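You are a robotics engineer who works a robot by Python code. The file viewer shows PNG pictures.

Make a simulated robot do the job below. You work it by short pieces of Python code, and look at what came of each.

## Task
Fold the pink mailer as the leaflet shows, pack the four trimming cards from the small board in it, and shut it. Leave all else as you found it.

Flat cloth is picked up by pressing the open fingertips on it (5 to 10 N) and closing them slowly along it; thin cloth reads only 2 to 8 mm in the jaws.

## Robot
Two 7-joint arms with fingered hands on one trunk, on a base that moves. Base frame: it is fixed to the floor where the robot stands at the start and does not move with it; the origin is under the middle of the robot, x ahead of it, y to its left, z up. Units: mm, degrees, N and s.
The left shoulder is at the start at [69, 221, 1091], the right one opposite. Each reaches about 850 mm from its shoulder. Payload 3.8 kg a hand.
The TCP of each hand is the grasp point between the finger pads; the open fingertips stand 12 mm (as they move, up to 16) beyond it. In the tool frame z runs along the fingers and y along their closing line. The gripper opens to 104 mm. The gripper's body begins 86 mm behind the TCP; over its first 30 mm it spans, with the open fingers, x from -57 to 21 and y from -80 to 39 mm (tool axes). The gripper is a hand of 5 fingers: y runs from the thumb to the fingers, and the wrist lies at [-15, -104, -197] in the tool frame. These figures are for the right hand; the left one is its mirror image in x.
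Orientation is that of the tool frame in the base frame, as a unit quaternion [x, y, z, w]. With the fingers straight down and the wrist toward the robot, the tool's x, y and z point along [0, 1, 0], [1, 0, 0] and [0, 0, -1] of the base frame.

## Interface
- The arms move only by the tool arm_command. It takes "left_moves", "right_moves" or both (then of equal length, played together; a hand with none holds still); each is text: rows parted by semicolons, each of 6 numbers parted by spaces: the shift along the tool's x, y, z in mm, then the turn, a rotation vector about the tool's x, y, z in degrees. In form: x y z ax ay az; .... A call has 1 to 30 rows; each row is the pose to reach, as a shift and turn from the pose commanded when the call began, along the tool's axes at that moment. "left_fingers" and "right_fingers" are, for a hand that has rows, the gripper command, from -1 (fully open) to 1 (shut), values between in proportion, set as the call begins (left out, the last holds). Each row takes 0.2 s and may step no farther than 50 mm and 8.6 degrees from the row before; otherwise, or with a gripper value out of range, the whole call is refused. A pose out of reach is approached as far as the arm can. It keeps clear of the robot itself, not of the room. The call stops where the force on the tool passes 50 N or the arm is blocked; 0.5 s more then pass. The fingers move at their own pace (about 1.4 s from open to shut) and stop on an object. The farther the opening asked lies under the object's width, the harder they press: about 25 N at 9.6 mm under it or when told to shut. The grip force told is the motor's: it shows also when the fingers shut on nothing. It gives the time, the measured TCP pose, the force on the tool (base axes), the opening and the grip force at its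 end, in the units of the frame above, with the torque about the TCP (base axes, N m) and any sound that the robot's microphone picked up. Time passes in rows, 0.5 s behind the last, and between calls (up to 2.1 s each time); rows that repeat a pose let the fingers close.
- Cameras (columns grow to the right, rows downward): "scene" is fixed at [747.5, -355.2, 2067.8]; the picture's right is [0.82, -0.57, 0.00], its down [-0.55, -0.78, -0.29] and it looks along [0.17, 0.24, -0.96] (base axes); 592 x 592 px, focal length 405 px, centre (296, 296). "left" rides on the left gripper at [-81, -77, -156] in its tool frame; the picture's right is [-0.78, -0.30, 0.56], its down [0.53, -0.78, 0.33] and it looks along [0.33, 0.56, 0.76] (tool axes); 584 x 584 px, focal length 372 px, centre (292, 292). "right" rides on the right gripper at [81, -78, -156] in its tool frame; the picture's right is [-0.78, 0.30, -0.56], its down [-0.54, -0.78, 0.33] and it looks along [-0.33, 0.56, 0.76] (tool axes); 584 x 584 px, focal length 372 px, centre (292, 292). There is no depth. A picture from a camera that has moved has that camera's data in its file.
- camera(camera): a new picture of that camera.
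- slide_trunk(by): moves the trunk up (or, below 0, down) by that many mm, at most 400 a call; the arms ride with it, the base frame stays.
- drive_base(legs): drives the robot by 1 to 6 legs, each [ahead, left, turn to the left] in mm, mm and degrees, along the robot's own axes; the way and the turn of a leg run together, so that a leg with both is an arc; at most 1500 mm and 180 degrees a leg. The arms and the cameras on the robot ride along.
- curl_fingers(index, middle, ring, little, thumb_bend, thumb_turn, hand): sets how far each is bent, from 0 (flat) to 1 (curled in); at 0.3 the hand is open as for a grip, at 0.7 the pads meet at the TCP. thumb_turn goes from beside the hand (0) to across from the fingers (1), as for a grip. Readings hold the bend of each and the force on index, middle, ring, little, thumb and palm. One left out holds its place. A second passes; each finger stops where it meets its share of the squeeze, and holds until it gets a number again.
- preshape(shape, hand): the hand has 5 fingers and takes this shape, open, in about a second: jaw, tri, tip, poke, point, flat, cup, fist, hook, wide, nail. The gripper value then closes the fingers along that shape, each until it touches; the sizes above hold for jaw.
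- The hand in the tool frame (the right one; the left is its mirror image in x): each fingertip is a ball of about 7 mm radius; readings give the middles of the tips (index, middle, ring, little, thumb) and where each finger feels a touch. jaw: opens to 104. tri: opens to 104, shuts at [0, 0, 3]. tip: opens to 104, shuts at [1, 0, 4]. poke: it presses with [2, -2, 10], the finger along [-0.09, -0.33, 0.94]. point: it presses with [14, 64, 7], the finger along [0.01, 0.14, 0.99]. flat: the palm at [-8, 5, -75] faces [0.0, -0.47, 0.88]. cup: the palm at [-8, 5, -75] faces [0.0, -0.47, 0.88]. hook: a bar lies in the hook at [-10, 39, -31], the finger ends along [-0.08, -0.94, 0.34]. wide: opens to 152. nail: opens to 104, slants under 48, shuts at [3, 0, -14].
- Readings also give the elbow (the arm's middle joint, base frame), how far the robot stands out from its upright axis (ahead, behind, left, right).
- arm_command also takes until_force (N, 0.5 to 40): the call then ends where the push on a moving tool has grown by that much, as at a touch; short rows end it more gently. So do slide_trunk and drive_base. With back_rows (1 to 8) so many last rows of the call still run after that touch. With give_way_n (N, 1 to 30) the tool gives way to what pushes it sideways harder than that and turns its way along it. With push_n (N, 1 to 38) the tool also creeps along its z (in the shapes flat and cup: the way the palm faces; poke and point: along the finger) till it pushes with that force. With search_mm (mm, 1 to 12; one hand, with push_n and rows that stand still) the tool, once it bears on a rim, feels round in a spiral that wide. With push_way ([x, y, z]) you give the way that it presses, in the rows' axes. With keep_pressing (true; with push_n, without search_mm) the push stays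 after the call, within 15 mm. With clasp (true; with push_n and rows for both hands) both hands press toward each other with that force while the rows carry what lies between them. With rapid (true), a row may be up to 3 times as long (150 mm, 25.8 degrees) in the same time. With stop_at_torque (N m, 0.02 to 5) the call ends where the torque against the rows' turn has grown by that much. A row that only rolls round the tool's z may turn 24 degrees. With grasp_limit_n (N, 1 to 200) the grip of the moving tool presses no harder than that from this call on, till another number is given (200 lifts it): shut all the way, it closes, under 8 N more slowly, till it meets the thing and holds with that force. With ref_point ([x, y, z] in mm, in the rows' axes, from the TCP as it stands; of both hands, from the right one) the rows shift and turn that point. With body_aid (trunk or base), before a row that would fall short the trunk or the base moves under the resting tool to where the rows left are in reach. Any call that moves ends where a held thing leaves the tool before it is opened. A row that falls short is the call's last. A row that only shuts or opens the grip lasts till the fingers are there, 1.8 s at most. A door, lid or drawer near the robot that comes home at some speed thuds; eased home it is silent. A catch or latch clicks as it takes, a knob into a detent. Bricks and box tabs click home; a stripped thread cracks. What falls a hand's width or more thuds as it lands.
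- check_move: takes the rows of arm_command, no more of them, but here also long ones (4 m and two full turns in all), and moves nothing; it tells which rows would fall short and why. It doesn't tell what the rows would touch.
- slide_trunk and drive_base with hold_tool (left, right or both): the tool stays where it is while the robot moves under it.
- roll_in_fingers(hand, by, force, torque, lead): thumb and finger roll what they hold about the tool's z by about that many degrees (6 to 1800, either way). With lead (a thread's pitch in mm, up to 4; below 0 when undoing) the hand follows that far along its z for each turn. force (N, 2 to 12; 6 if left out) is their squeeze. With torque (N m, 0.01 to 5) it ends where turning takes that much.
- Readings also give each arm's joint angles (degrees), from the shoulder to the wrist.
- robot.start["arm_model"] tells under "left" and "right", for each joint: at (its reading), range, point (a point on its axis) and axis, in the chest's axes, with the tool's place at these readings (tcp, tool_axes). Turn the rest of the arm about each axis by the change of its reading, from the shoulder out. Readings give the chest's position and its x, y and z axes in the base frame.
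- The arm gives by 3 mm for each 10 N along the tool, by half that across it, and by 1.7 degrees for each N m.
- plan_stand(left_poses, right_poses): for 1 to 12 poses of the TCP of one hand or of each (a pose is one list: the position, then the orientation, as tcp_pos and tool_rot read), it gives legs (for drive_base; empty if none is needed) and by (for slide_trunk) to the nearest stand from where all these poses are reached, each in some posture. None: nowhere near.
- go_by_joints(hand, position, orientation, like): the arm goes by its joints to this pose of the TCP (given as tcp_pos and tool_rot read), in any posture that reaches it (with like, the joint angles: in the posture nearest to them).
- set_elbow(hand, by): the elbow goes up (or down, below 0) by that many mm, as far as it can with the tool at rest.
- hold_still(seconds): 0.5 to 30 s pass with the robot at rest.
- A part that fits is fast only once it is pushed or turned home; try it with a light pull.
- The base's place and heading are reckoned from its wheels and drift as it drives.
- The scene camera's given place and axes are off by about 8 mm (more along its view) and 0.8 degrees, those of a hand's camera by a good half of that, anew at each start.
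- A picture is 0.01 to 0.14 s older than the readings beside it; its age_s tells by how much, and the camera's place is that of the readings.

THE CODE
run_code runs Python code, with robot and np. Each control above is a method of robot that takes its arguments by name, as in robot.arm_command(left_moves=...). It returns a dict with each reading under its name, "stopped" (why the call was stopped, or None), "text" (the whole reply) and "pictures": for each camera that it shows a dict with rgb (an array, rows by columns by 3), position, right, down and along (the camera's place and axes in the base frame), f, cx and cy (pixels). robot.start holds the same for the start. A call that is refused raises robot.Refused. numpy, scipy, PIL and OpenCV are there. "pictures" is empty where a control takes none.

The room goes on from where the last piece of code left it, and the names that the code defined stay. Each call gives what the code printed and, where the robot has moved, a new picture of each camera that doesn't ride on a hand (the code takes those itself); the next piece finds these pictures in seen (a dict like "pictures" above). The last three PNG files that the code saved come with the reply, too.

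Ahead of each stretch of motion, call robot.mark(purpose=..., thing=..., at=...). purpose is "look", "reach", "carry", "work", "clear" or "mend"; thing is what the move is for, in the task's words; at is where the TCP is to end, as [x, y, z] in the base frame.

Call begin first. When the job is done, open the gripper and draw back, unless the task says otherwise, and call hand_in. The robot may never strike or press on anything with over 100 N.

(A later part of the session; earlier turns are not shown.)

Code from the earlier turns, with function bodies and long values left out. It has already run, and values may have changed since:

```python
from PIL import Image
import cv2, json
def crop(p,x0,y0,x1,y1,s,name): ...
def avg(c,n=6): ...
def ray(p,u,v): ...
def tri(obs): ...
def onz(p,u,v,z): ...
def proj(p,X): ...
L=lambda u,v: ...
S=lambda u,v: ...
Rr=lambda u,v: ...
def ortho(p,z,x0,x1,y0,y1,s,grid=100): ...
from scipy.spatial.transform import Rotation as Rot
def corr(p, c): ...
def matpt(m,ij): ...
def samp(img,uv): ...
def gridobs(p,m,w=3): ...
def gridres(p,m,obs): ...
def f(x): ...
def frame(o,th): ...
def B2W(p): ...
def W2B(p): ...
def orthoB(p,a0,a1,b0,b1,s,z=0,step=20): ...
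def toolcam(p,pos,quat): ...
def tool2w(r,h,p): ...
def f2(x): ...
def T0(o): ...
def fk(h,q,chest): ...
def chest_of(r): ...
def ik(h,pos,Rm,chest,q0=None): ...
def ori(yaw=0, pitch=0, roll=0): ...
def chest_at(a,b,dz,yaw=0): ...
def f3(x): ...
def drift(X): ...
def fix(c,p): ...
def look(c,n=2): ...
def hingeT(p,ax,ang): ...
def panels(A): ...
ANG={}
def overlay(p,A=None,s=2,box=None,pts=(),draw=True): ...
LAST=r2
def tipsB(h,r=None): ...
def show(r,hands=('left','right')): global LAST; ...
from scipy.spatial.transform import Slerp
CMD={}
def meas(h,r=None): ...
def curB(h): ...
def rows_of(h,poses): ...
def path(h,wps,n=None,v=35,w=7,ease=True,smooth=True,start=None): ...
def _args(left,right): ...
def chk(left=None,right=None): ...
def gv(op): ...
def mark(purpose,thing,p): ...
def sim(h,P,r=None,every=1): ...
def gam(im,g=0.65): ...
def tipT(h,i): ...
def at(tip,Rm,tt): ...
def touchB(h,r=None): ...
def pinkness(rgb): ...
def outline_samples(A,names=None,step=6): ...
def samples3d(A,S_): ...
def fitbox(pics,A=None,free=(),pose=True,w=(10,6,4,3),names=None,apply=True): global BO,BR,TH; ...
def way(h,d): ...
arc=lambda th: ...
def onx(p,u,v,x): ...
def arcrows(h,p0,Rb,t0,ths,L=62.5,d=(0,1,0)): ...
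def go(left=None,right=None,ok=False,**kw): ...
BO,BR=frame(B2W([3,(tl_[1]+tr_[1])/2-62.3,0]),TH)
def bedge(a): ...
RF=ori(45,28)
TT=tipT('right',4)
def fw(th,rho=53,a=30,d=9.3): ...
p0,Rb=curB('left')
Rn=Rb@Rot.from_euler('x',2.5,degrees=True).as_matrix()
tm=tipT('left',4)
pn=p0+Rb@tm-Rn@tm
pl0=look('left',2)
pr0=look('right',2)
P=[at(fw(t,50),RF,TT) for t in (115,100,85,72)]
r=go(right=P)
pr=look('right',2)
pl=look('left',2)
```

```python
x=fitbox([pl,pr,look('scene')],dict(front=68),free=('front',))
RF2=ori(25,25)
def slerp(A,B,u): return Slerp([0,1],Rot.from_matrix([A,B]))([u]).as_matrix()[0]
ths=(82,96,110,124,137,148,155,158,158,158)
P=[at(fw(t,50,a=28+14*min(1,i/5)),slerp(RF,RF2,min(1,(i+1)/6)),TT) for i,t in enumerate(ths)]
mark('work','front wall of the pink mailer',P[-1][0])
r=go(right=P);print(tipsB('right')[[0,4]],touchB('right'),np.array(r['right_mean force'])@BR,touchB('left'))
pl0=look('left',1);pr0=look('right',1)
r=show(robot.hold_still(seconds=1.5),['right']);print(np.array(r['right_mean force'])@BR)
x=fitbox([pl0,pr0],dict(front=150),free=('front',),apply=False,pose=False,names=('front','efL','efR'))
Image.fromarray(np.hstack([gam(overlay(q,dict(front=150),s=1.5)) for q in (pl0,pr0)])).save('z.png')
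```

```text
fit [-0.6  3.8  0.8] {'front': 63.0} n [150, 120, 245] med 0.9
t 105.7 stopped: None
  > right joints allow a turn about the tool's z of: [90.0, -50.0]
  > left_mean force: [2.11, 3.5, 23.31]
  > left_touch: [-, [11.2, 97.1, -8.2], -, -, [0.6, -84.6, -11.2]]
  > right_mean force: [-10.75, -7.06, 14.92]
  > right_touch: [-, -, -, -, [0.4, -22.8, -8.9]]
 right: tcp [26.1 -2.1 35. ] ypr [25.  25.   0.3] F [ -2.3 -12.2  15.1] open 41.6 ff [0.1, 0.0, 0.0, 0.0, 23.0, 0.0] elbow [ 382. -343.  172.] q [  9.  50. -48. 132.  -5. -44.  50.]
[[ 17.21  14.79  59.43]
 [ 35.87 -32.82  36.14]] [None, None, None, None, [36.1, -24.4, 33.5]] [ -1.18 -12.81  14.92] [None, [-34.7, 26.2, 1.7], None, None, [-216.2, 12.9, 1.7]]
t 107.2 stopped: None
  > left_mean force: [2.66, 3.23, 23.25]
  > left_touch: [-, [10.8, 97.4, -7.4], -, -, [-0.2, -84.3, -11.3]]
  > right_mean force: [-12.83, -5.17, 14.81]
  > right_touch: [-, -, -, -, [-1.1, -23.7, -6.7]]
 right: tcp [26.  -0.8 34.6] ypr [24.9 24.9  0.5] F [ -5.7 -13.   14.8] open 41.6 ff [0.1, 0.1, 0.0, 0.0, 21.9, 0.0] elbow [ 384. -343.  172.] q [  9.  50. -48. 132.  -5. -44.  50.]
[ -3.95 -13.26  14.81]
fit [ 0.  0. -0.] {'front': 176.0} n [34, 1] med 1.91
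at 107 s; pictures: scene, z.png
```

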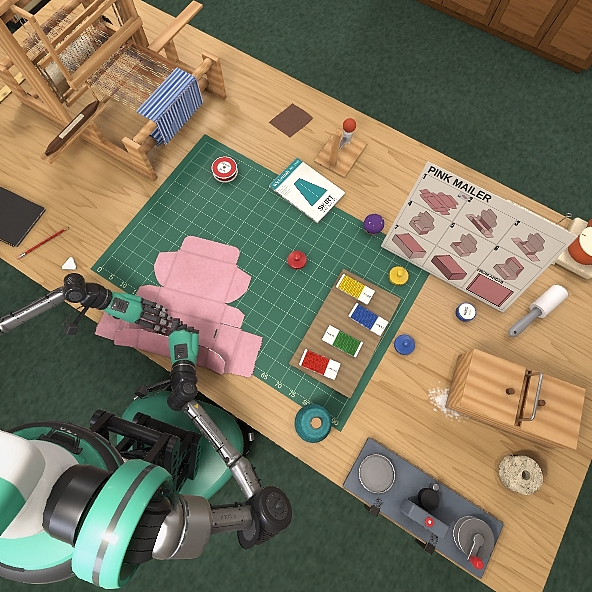

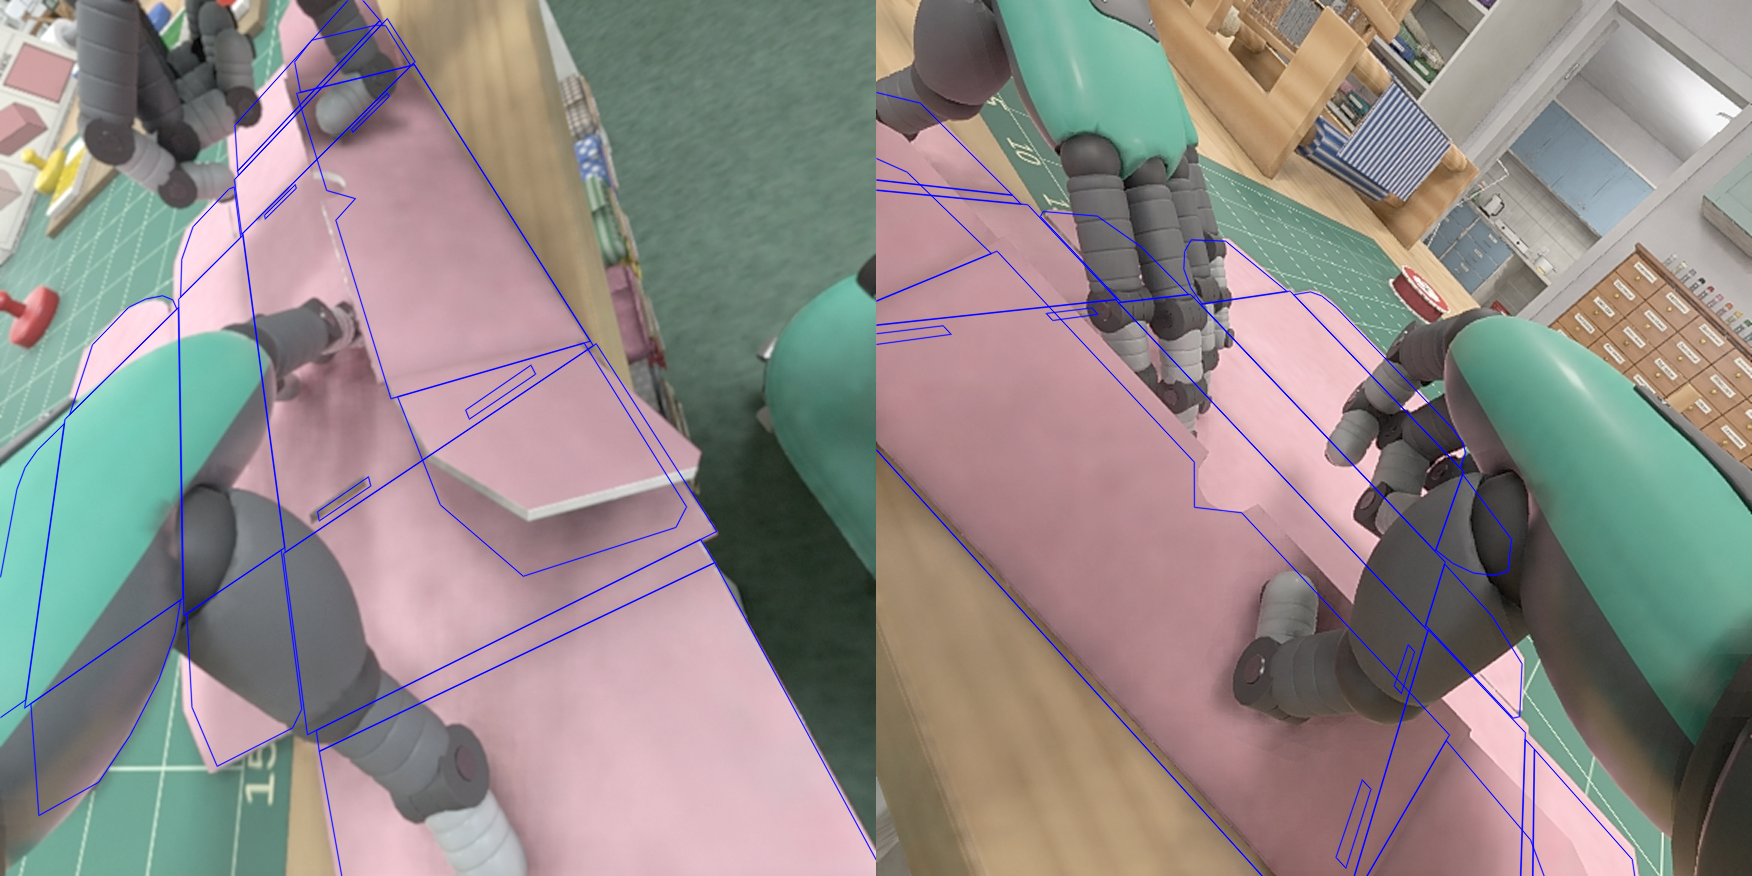

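```python
P=[at(fw(t,50,a=42-22*i/5),slerp(RF2,ori(8,15),(i+1)/6),TT) for i,t in enumerate((148,132,114,97,82,72))]
r=go(right=P);print(tipsB('right')[[0,4]],touchB('right'),touchB('left'))
pr=look('right',2);pl=look('left',2);ps=look('scene',2)
Image.fromarray(np.hstack([gam(overlay(q,dict(front=85),s=1.5)) for q in (pl,pr)])).save('z.png')
Image.fromarray(overlay(ps,dict(front=85),s=4,box=(80,210,300,410))).save('s.png')
```

```text
t 109.0 stopped: None
  > right joints allow a turn about the tool's z of: [70.0, -320.0]
  > left_touch: [-, [10.1, 97.8, -7.5], -, -, [-2.6, -84.6, -10.2]]
 right: tcp [ 18.8 -53.7  27.6] ypr [ 8.2 15.4 -0.1] F [-0.5  0.4 -0.5] open 42.5 ff [0.1, 0.0, 0.0, 0.1, 0.0, 0.1] elbow [ 336. -358.  127.] q [  4.  38. -52. 138. -17. -74.  54.]
[[ 14.56 -31.24  48.51]
 [ 22.59 -85.42  34.59]] None [None, [-33.9, 25.8, -0.2], None, None, [-216.1, 10.0, -0.6]]
at 109 s; pictures: scene, z.png, s.png
```

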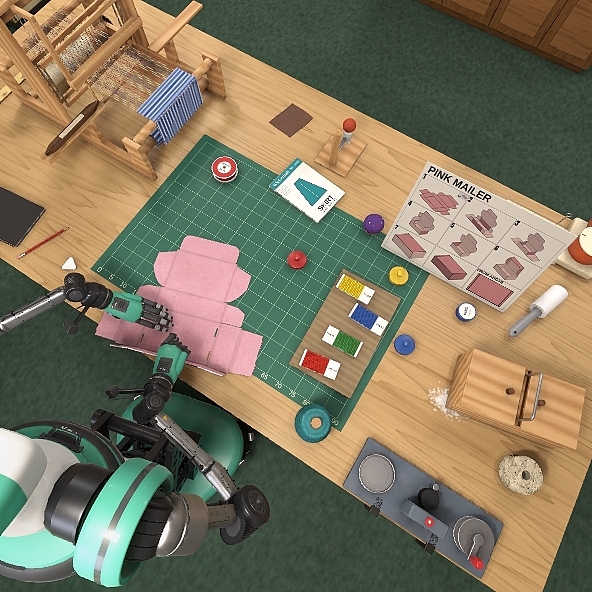

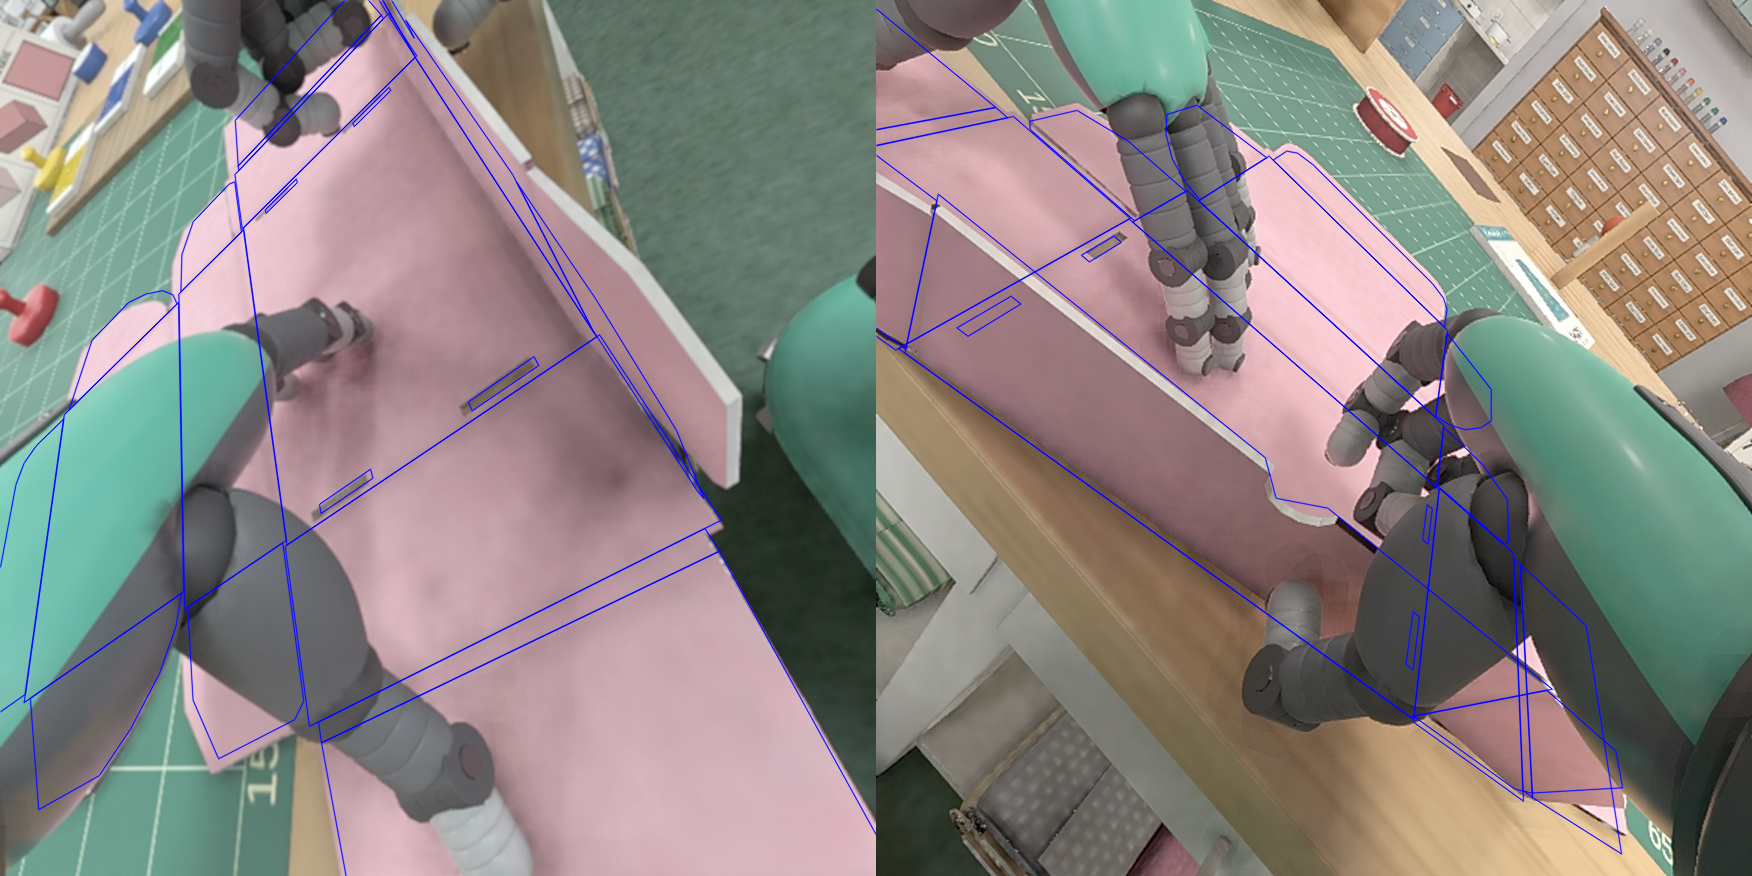

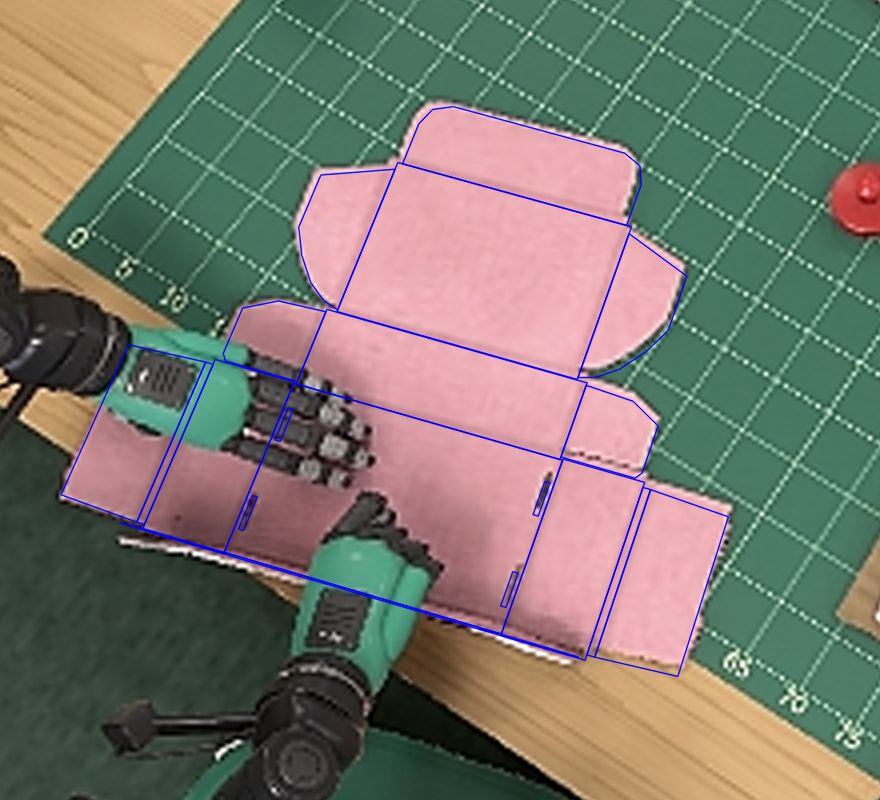

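```python
def _go(left=None,right=None,lf=None,rf=None,quiet=False,**kw):
    global LAST
    a=_args(left,right)
    if lf is not None:a['left_fingers']=lf
    if rf is not None:a['right_fingers']=rf
    r=robot.arm_command(**a,**kw);LAST=r
    for h,P in (('left',left),('right',right)):
        if P:
            tgt=(B2W(P[-1][0]),BR@P[-1][1]);pm,Rm_=meas(h,r);Fw=np.array(r[h+'_wrist_force'])
            if r['stopped'] or 'give_way_n' in kw: CMD[h]=(pm,Rm_)
            elif 'push_n' in kw: CMD[h]=(pm-0.3*Fw*(np.linalg.norm(Fw)>2),tgt[1])
            elif np.linalg.norm(Fw)<2 and np.linalg.norm(pm-tgt[0])>3.5: CMD[h]=(pm,Rm_);print('  (',h,'re-synced, off by',(W2B(pm)-P[-1][0]).round(1),')')
            else: CMD[h]=tgt
    if not quiet: show(r,[h for h,P in (('left',left),('right',right)) if P])
    return r
CMD['right']=meas('right')
x=fitbox([pl,pr,ps],dict(front=82,efL=-10,efR=-10),free=('front','efL','efR'))
PIN=np.array([2,0,-14.]);th=np.radians(ANG['front'])
pc=np.array([24,-67-52*np.cos(th)-1,52*np.sin(th)]);RP=ori(5,90-ANG['front']-2)
Rp=path('right',[at(pc+[0,6,0],slerp(curB('right')[1],RP,0.6),PIN),at(pc,RP,PIN)],n=4)
up=at(pc+[0,14,70],ori(5,0),PIN)
sim('right',Rp+[up],every=1);t=chk(right=Rp+[up])
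Image.fromarray(np.hstack([gam(overlay(q,s=1.3)) for q in (pl,pr)])).save('z.png')
```

```text
fit [2.3 3.7 1.4] {'front': 78.0, 'efL': -1.0, 'efR': -11.0} n [124, 134, 303] med 1.01
1 [ 21. -62.  33.] 0.0 [  4.  39. -50. 140. -15. -75.  54.] elbow [ 328. -376.  130.] d 269
2 [ 25. -68.  37.] 0.0 [  4.  40. -50. 141. -13. -78.  53.] elbow [ 329. -376.  132.] d 263
3 [ 26. -72.  37.] 0.0 [  4.  39. -49. 142. -12. -80.  53.] elbow [ 327. -375.  130.] d 260
4 [ 26. -76.  37.] 0.0 [  4.  39. -49. 142. -11. -81.  52.] elbow [ 325. -374.  129.] d 259
5 [ 26. -64. 107.] 0.0 [  18.   28.  -41.  143.    9. -105.   44.] elbow [ 284. -305.  118.] d 254
check: every row is in reach
right fingertips at the last pose, as now bent (base frame): [[620.0, 4.0, 1005.0], [604.0, -25.0, 1038.0], [612.0, -38.0, 1046.0], [620.0, -47.0, 1053.0], [579.0, -36.0, 1006.0]]
at 109 s; pictures: scene, z.png
```

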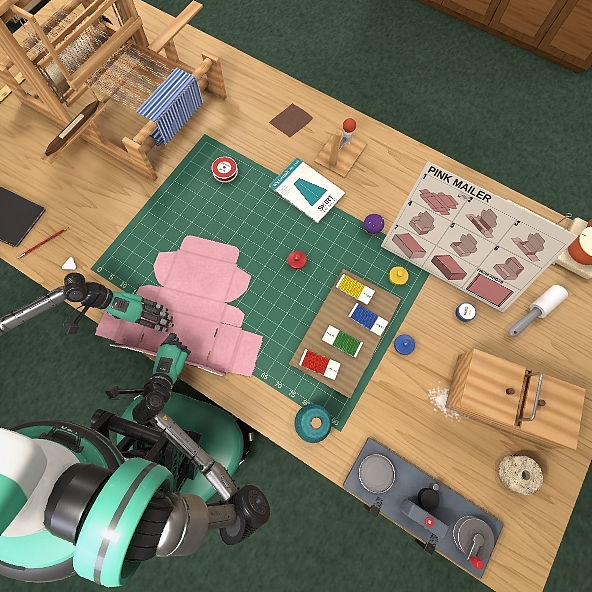

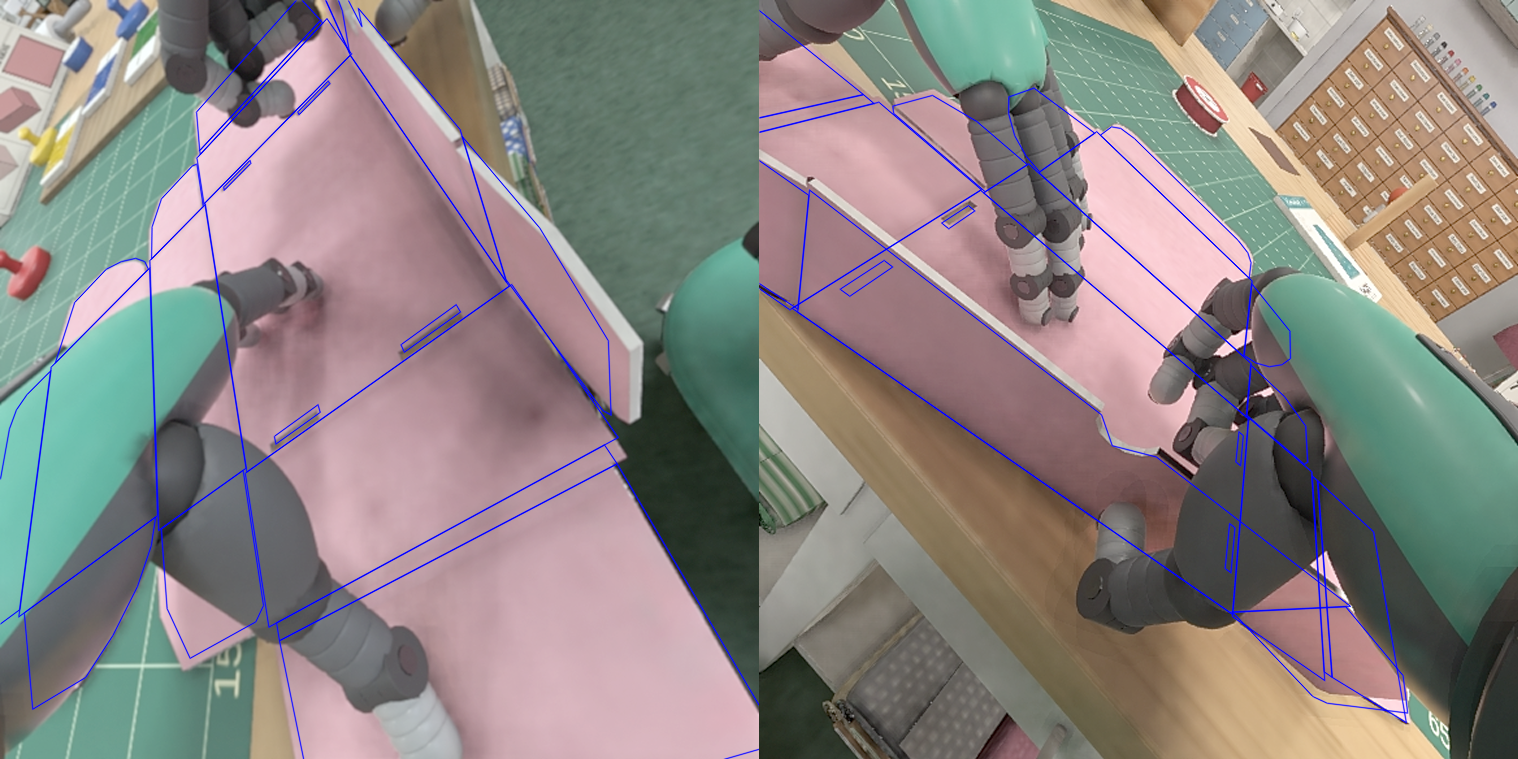

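```python
ANG.update(front=80,efL=-8,efR=-10);th=np.radians(80);pc=np.array([24,-67-52*np.cos(th)-1.5,52*np.sin(th)]);RP=ori(5,8)
Rp=path('right',[at(pc+[0,6,0],slerp(curB('right')[1],RP,0.6),PIN),at(pc,RP,PIN)],n=4)
mark('reach','front wall of the pink mailer',Rp[-1][0])
r=go(right=Rp,rf=gv(30))
r=go(right=[curB('right')]*4,rf=1,grasp_limit_n=10);print(tipsB('right')[[0,4]],touchB('right'),r['right_fingertips'],r['right_gripper_force'])
pr=look('right',1);pl=look('left',1)
Image.fromarray(np.hstack([gam(overlay(pl,s=3,box=(150,0,400,220),draw=False)),gam(overlay(pr,s=3,box=(200,230,450,450),draw=False))])).save('z.png')
```

```text
t 110.4 stopped: None
  > right joints allow a turn about the tool's z of: [60.0, -270.0]
  > left_touch: [-, [11.8, 97.5, -8.0], -, -, [-1.4, -84.9, -11.0]]
 right: tcp [ 25.  -75.1  39.2] ypr [ 5.   7.8 -0.1] F [-0.3 -0.5  0.3] open 29.9 ff [0.0, 0.1, 0.0, 0.0, 0.0, 0.1] elbow [ 322. -368.  126.] q [  5.  37. -49. 142.  -9. -84.  51.]
t 112.9 stopped: None
  > right joints allow a turn about the tool's z of: [60.0, -270.0]
  > left_mean force: [-0.7, 2.53, 25.65]
  > left_touch: [-, [11.5, 98.5, -8.4], -, -, [-1.4, -85.6, -11.3]]
  > right_mean force: [0.51, 0.09, 0.02]
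  > right_touch: [[1.9, -0.3, -8.3], -, -, -, [0.9, -4.8, -16.1]]
 right: tcp [ 25.1 -74.7  39.3] ypr [ 4.9  7.9 -0.3] F [1.4 2.7 0.1] open 0.1 ff [9.7, 0.0, 0.0, 0.0, 8.0, 0.0] elbow [ 322. -368.  126.] q [  5.  37. -49. 142.  -9. -84.  51.]
[[ 20.89 -72.95  53.1 ]
 [ 23.59 -88.08  52.79]] [[23.3, -76.3, 47.5], None, None, None, [24.7, -81.7, 54.6]] [[4.0, 4.0, -13.4], [-7.6, -4.2, -56.2], [-25.3, -5.3, -63.1], [-35.9, -6.9, -69.3], [2.6, -11.2, -15.2]] 10.0
at 113 s; pictures: scene, z.png
```

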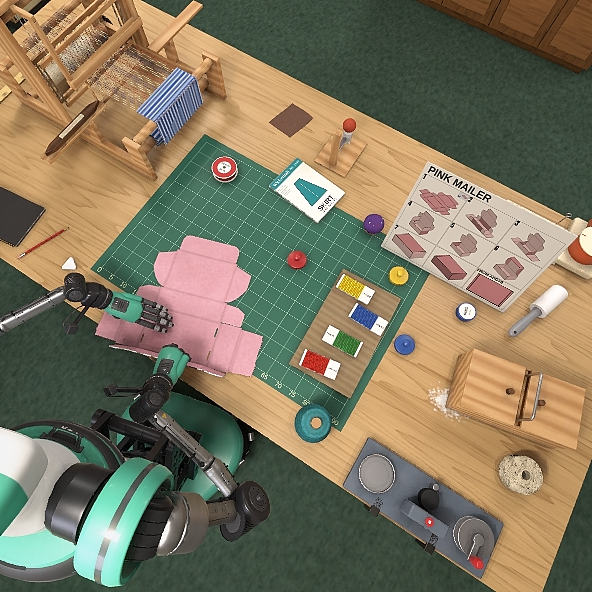

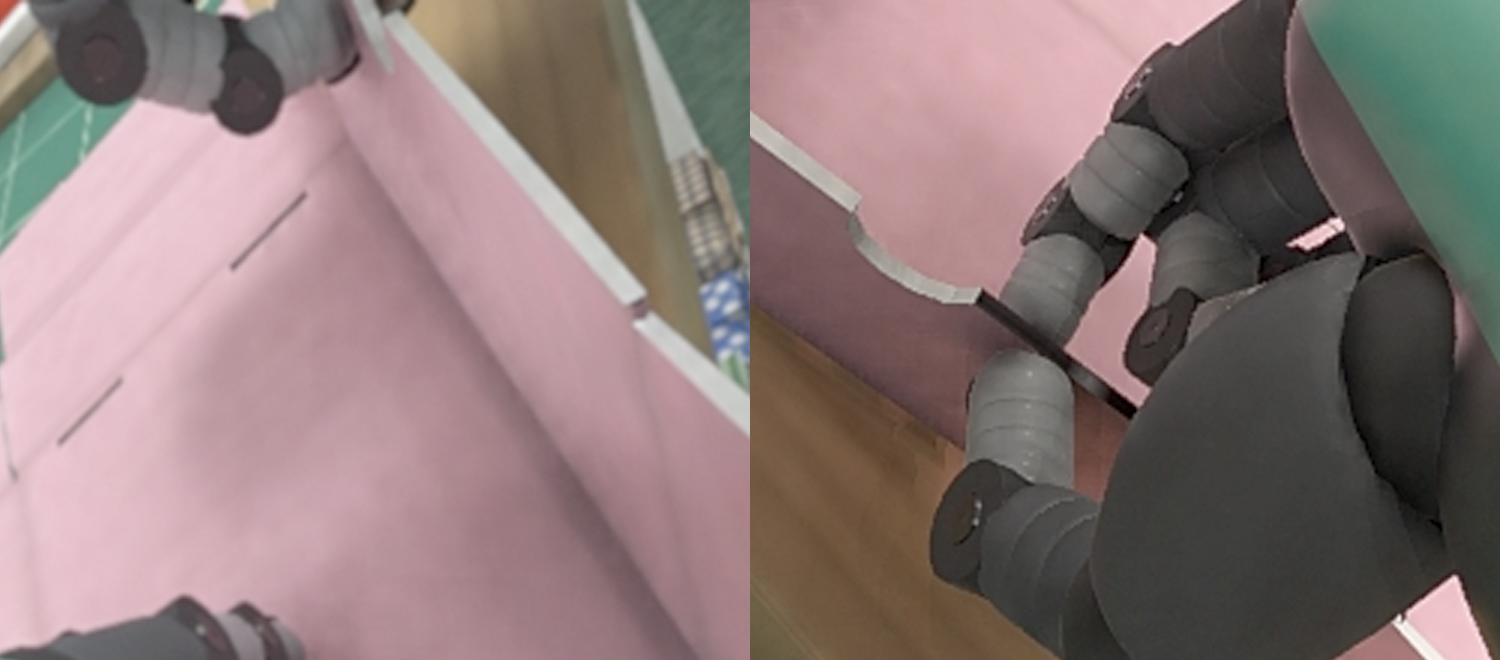

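```python
pm,Rm_=meas('left');CMD['left']=(pm-[0,0,9],Rm_);pL,RLb=curB('left')
Lp=path('left',[(pL+[0,0,24],RLb),([-190,55,30],ori(-83,6)),([-272,118,22],ori(-72,13))],n=9)
mark('reach','lid of the pink mailer',Lp[-1][0])
r=go(Lp,lf=-1,ok=True);print(touchB('right'))
if not r['stopped']:
    r=show(robot.preshape(shape='flat',hand='left'),['left']);print(r['left_fingertips'],r['left_bend'],tipsB('left'))
pr=look('right',1);pl=look('left',1);ps=look('scene',2)
Image.fromarray(np.hstack([gam(overlay(q,s=1.4)) for q in (pl,pr)])).save('z.png')
```

```text
t 115.2 stopped: None
  > left joints allow a turn about the tool's z of: [120.0, -150.0]
  > right_touch: [[2.0, -2.4, -9.0], -, -, -, [2.3, -5.6, -16.7]]
 left: tcp [-271.8  118.    20.3] ypr [-72.8  10.7  -0.3] F [ 0.  -0.1  0.1] open 152.1 ff [0.0, 0.0, 0.0, 0.1, 0.0, 0.0] elbow [-491. -226.  206.] q [ 30.  51. -29.  86.  97. -65. -64.]
[[24.3, -77.4, 48.1], None, None, None, [24.3, -81.6, 55.3]]
t 116.1 stopped: None
  > right_touch: [[1.9, -1.7, -9.2], -, -, -, [2.0, -5.0, -16.3]]
 left: tcp [-271.5  117.6   20.2] ypr [-72.9  10.5  -0.1] F [-0.3 -0.2  1.1] open 0.0 ff [0.0, 0.0, 0.1, 0.0, 0.0, 0.0] elbow [-491. -226.  206.] q [ 30.  51. -29.  86.  97. -65. -64.]
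[[-11.3, 95.6, -25.7], [9.7, 105.4, -20.7], [31.4, 97.0, -24.1], [53.0, 72.7, -32.8], [-54.0, 49.9, -44.5]] [0.0, 0.0, 0.01, 0.03, 0.32, 0.13] [[-182.86  133.03   62.95]
 [-178.93  156.2    59.79]
 [-193.78  174.35   61.56]
 [-224.47  187.54   65.64]
 [-216.59   78.05   73.16]]
at 116 s; pictures: scene, z.png
```

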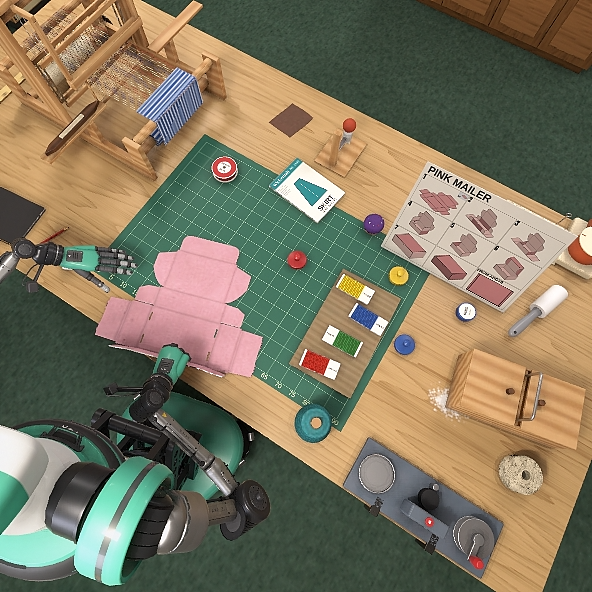

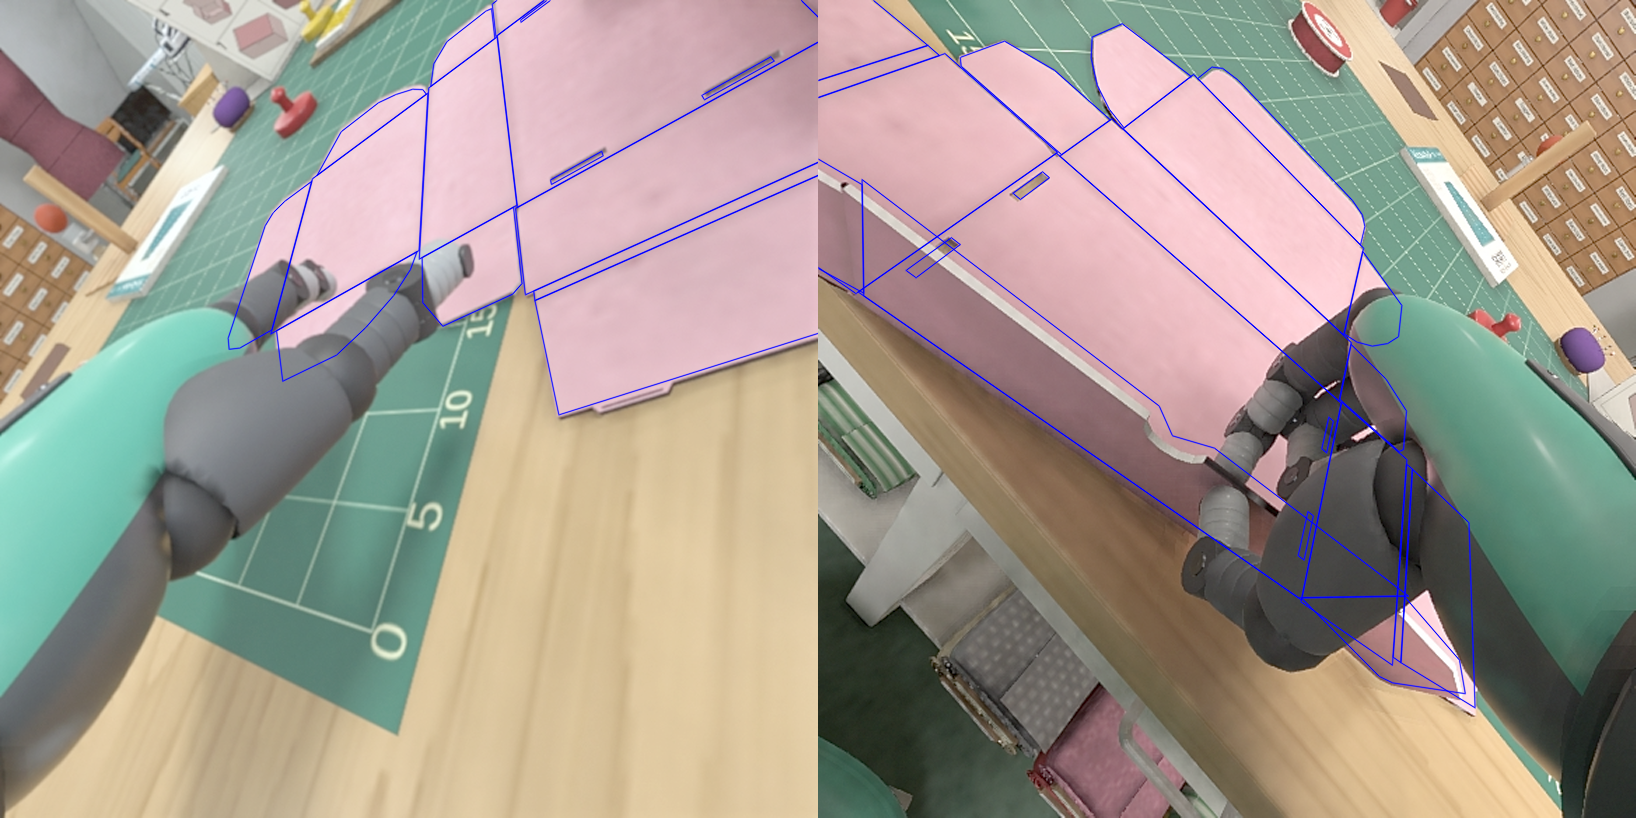

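```python
def sync(*hs):
    for h in hs or ('left','right'): CMD[h]=meas(h)
sync('left')
r=show(robot.curl_fingers(thumb_bend=1.0,thumb_turn=0.25,hand='left'),['left']);print(r['left_fingertips'],r['left_bend'],tipsB('left'))
pl=look('left',2);ps=look('scene',3)
tl=toolcam(pl,np.array(r['left_tcp_pos']),r['left_tool_rot'])
Image.fromarray(np.hstack([gam(overlay(pl,s=1.6,draw=False,pts=B2W(tipsB('left'))))[:900],cv2.resize(overlay(ps,s=6,box=(10,190,170,340),draw=False,pts=B2W(tipsB('left'))),(960,900))])).save('z.png')
```

```text
t 117.3 stopped: None
  > left_mean force: [0.15, -0.03, 0.23]
  > right_mean force: [0.63, 0.4, 2.51]
  > right_touch: [[1.5, -2.0, -9.0], -, -, -, [2.3, -5.3, -15.9]]
 left: tcp [-271.5  117.7   20.2] ypr [-72.9  10.5  -0.1] F [ 1.5  0.3 -0.1] open 50.2 ff [0.1, 0.0, 0.0, 0.0, 0.0, 0.0] elbow [-491. -226.  206.] q [ 30.  51. -29.  86.  97. -65. -64.]
[[-11.3, 95.6, -25.7], [9.6, 105.9, -19.0], [32.4, 97.9, -24.7], [55.6, 73.4, -32.8], [-38.0, 39.6, -45.6]] [0.01, 0.0, 0.0, 0.03, 1.0, 0.18] [[-182.79  133.11   62.95]
 [-178.07  156.41   58.21]
 [-193.27  175.61   62.31]
 [-224.51  190.3    65.76]
 [-231.09   90.4    72.33]]
at 117 s; pictures: scene, z.png
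```

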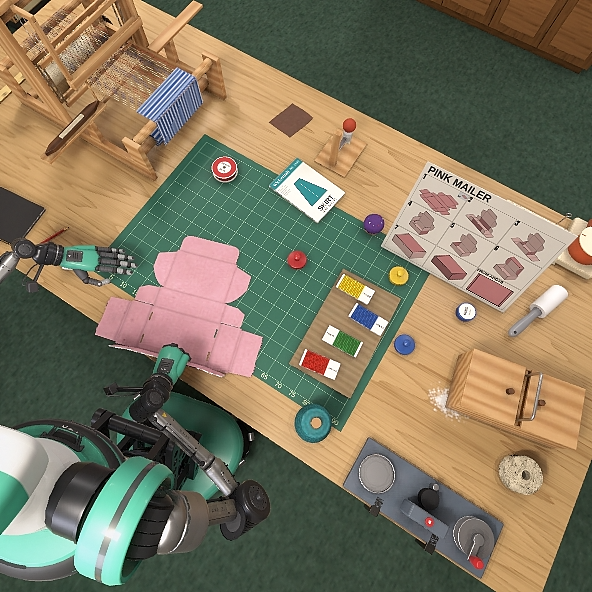

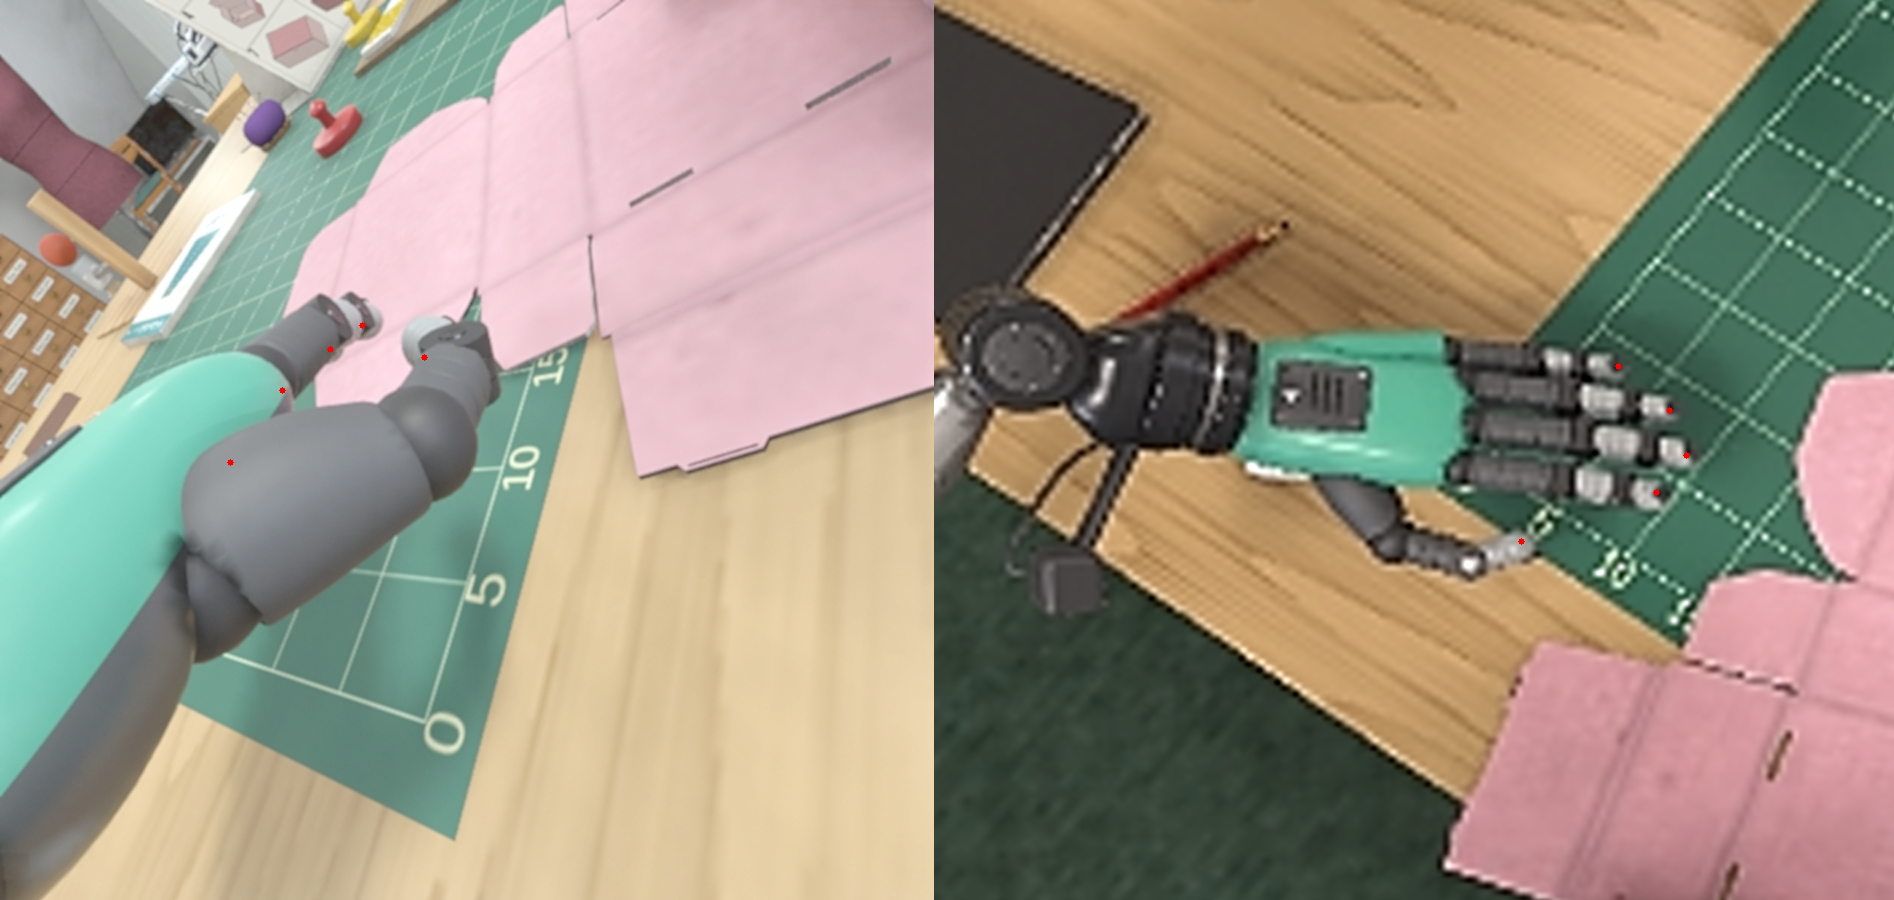

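```python
IL=tipT('left',0);RI=ori(-76,15)
pR,RRb=curB('right');PR0=(pR.copy(),RRb.copy())
def tilt(pose,deg,piv=(0,317,0)):
    Z=Rot.from_euler('x',-deg,degrees=True).as_matrix();piv=np.array(piv,float);return (piv+Z@(pose[0]-piv),pose[1])
def tiltR(deg): return (tilt(PR0,deg)[0],Rot.from_euler('x',-deg*0.5,degrees=True).as_matrix()@PR0[1])
Rp=[tiltR(d) for d in (0.5,1.8,3.8,6.2,8.6,10.8,12.4,13)]
Lp=path('left',[at([-176,174,12.5],RI,IL)],n=8)
print(Rp[-1][0]);sim('right',Rp,every=4);sim('left',Lp+[at([-102,192,12.5],RI,IL)],every=4);t=chk(Lp,Rp)
mark('carry','pink mailer, tipped up to get under its lid',Rp[-1][0])
if 'every row is in reach' in t:
    r=go(Lp,Rp);print(tipsB('left'),touchB('right'))
pr=look('right',1);pl=look('left',1);ps=look('scene',2)
Image.fromarray(np.hstack([gam(overlay(q,s=1.5,draw=False)) for q in (pl,pr)])).save('z.png')
```

```text
[ 25.82 -56.96 124.66]
1 [ 26. -75.  41.] 0.0 [  5.  37. -49. 142.  -9. -84.  51.] elbow [ 321. -367.  125.] d 260
5 [ 26. -65.  96.] 1.8 [ 14.  30. -44. 144.   3. -99.  45.] elbow [ 296. -321.  118.] d 250
8 [ 26. -57. 125.] 0.0 [  20.   26.  -41.  144.    9. -106.   43.] elbow [ 279. -294.  118.] d 252
1 [-271.  122.   14.] 0.0 [ 30.  49. -30.  83.  97. -66. -66.] elbow [-483. -224.  205.] d 504
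5 [-265.  148.  -17.] 0.0 [ 35.  42. -31.  70.  98. -67. -76.] elbow [-453. -200.  192.] d 543
9 [-188.  182.  -37.] 0.0 [ 43.  29. -36.  57.  94. -65. -78.] elbow [-394. -159.  184.] d 573
check: every row is in reach
left fingertips at the last pose, as now bent (base frame): [[654.0, 291.0, 895.0], [676.0, 302.0, 893.0], [682.0, 325.0, 895.0], [674.0, 359.0, 898.0], [591.0, 305.0, 901.0]]
right fingertips at the last pose, as now bent (base frame): [[606.0, -6.0, 1023.0], [609.0, -20.0, 1066.0], [619.0, -34.0, 1073.0], [628.0, -43.0, 1078.0], [596.0, -17.0, 1023.0]]
  ( left re-synced, off by [ -2.7 -15.5  21.2] )
  ( right re-synced, off by [ -0.4 -10.4 -44.3] )
t 119.5 stopped: None
  > right hand out of reach, approached as far as the arm can: row 5 (row 5: joint 4 at its end (1 is at the shoulder); short by 18.0 mm and 1.0 degrees)
  > left joints allow a turn about the tool's z of: [70.0, -240.0]
  > right joints allow a turn about the tool's z of: [50.0, 0.0]
  > right_touch: [[3.2, -2.6, -10.8], -, -, -, [1.2, -4.9, -12.2]]
 left: tcp [-264.6  148.7  -15.9] ypr [-74.7  13.5  -0.2] F [-0.2 -1.  -0.6] open 50.4 ff [0.0, 0.0, 0.1, 0.0, 0.0, 0.0] elbow [-453. -200.  191.] q [ 34.  42. -31.  70.  98. -67. -75.]
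 right: tcp [ 25.4 -67.4  80.4] ypr [4.8 4.4 0.1] F [0.8 0.5 0.1] open 0.1 ff [7.9, 0.1, 0.1, 0.0, 7.8, 0.1] elbow [ 301. -336.  120.] q [ 11.  32. -45. 144.  -0. -95.  46.]
[[-177.8   160.83   31.46]
 [-172.12  184.02   27.28]
 [-186.9   203.64   30.88]
 [-217.22  218.51   33.97]
 [-227.14  119.96   40.67]] [[22.5, -71.0, 91.0], None, None, None, [24.7, -73.3, 92.2]]
at 120 s; pictures: scene, z.png
```

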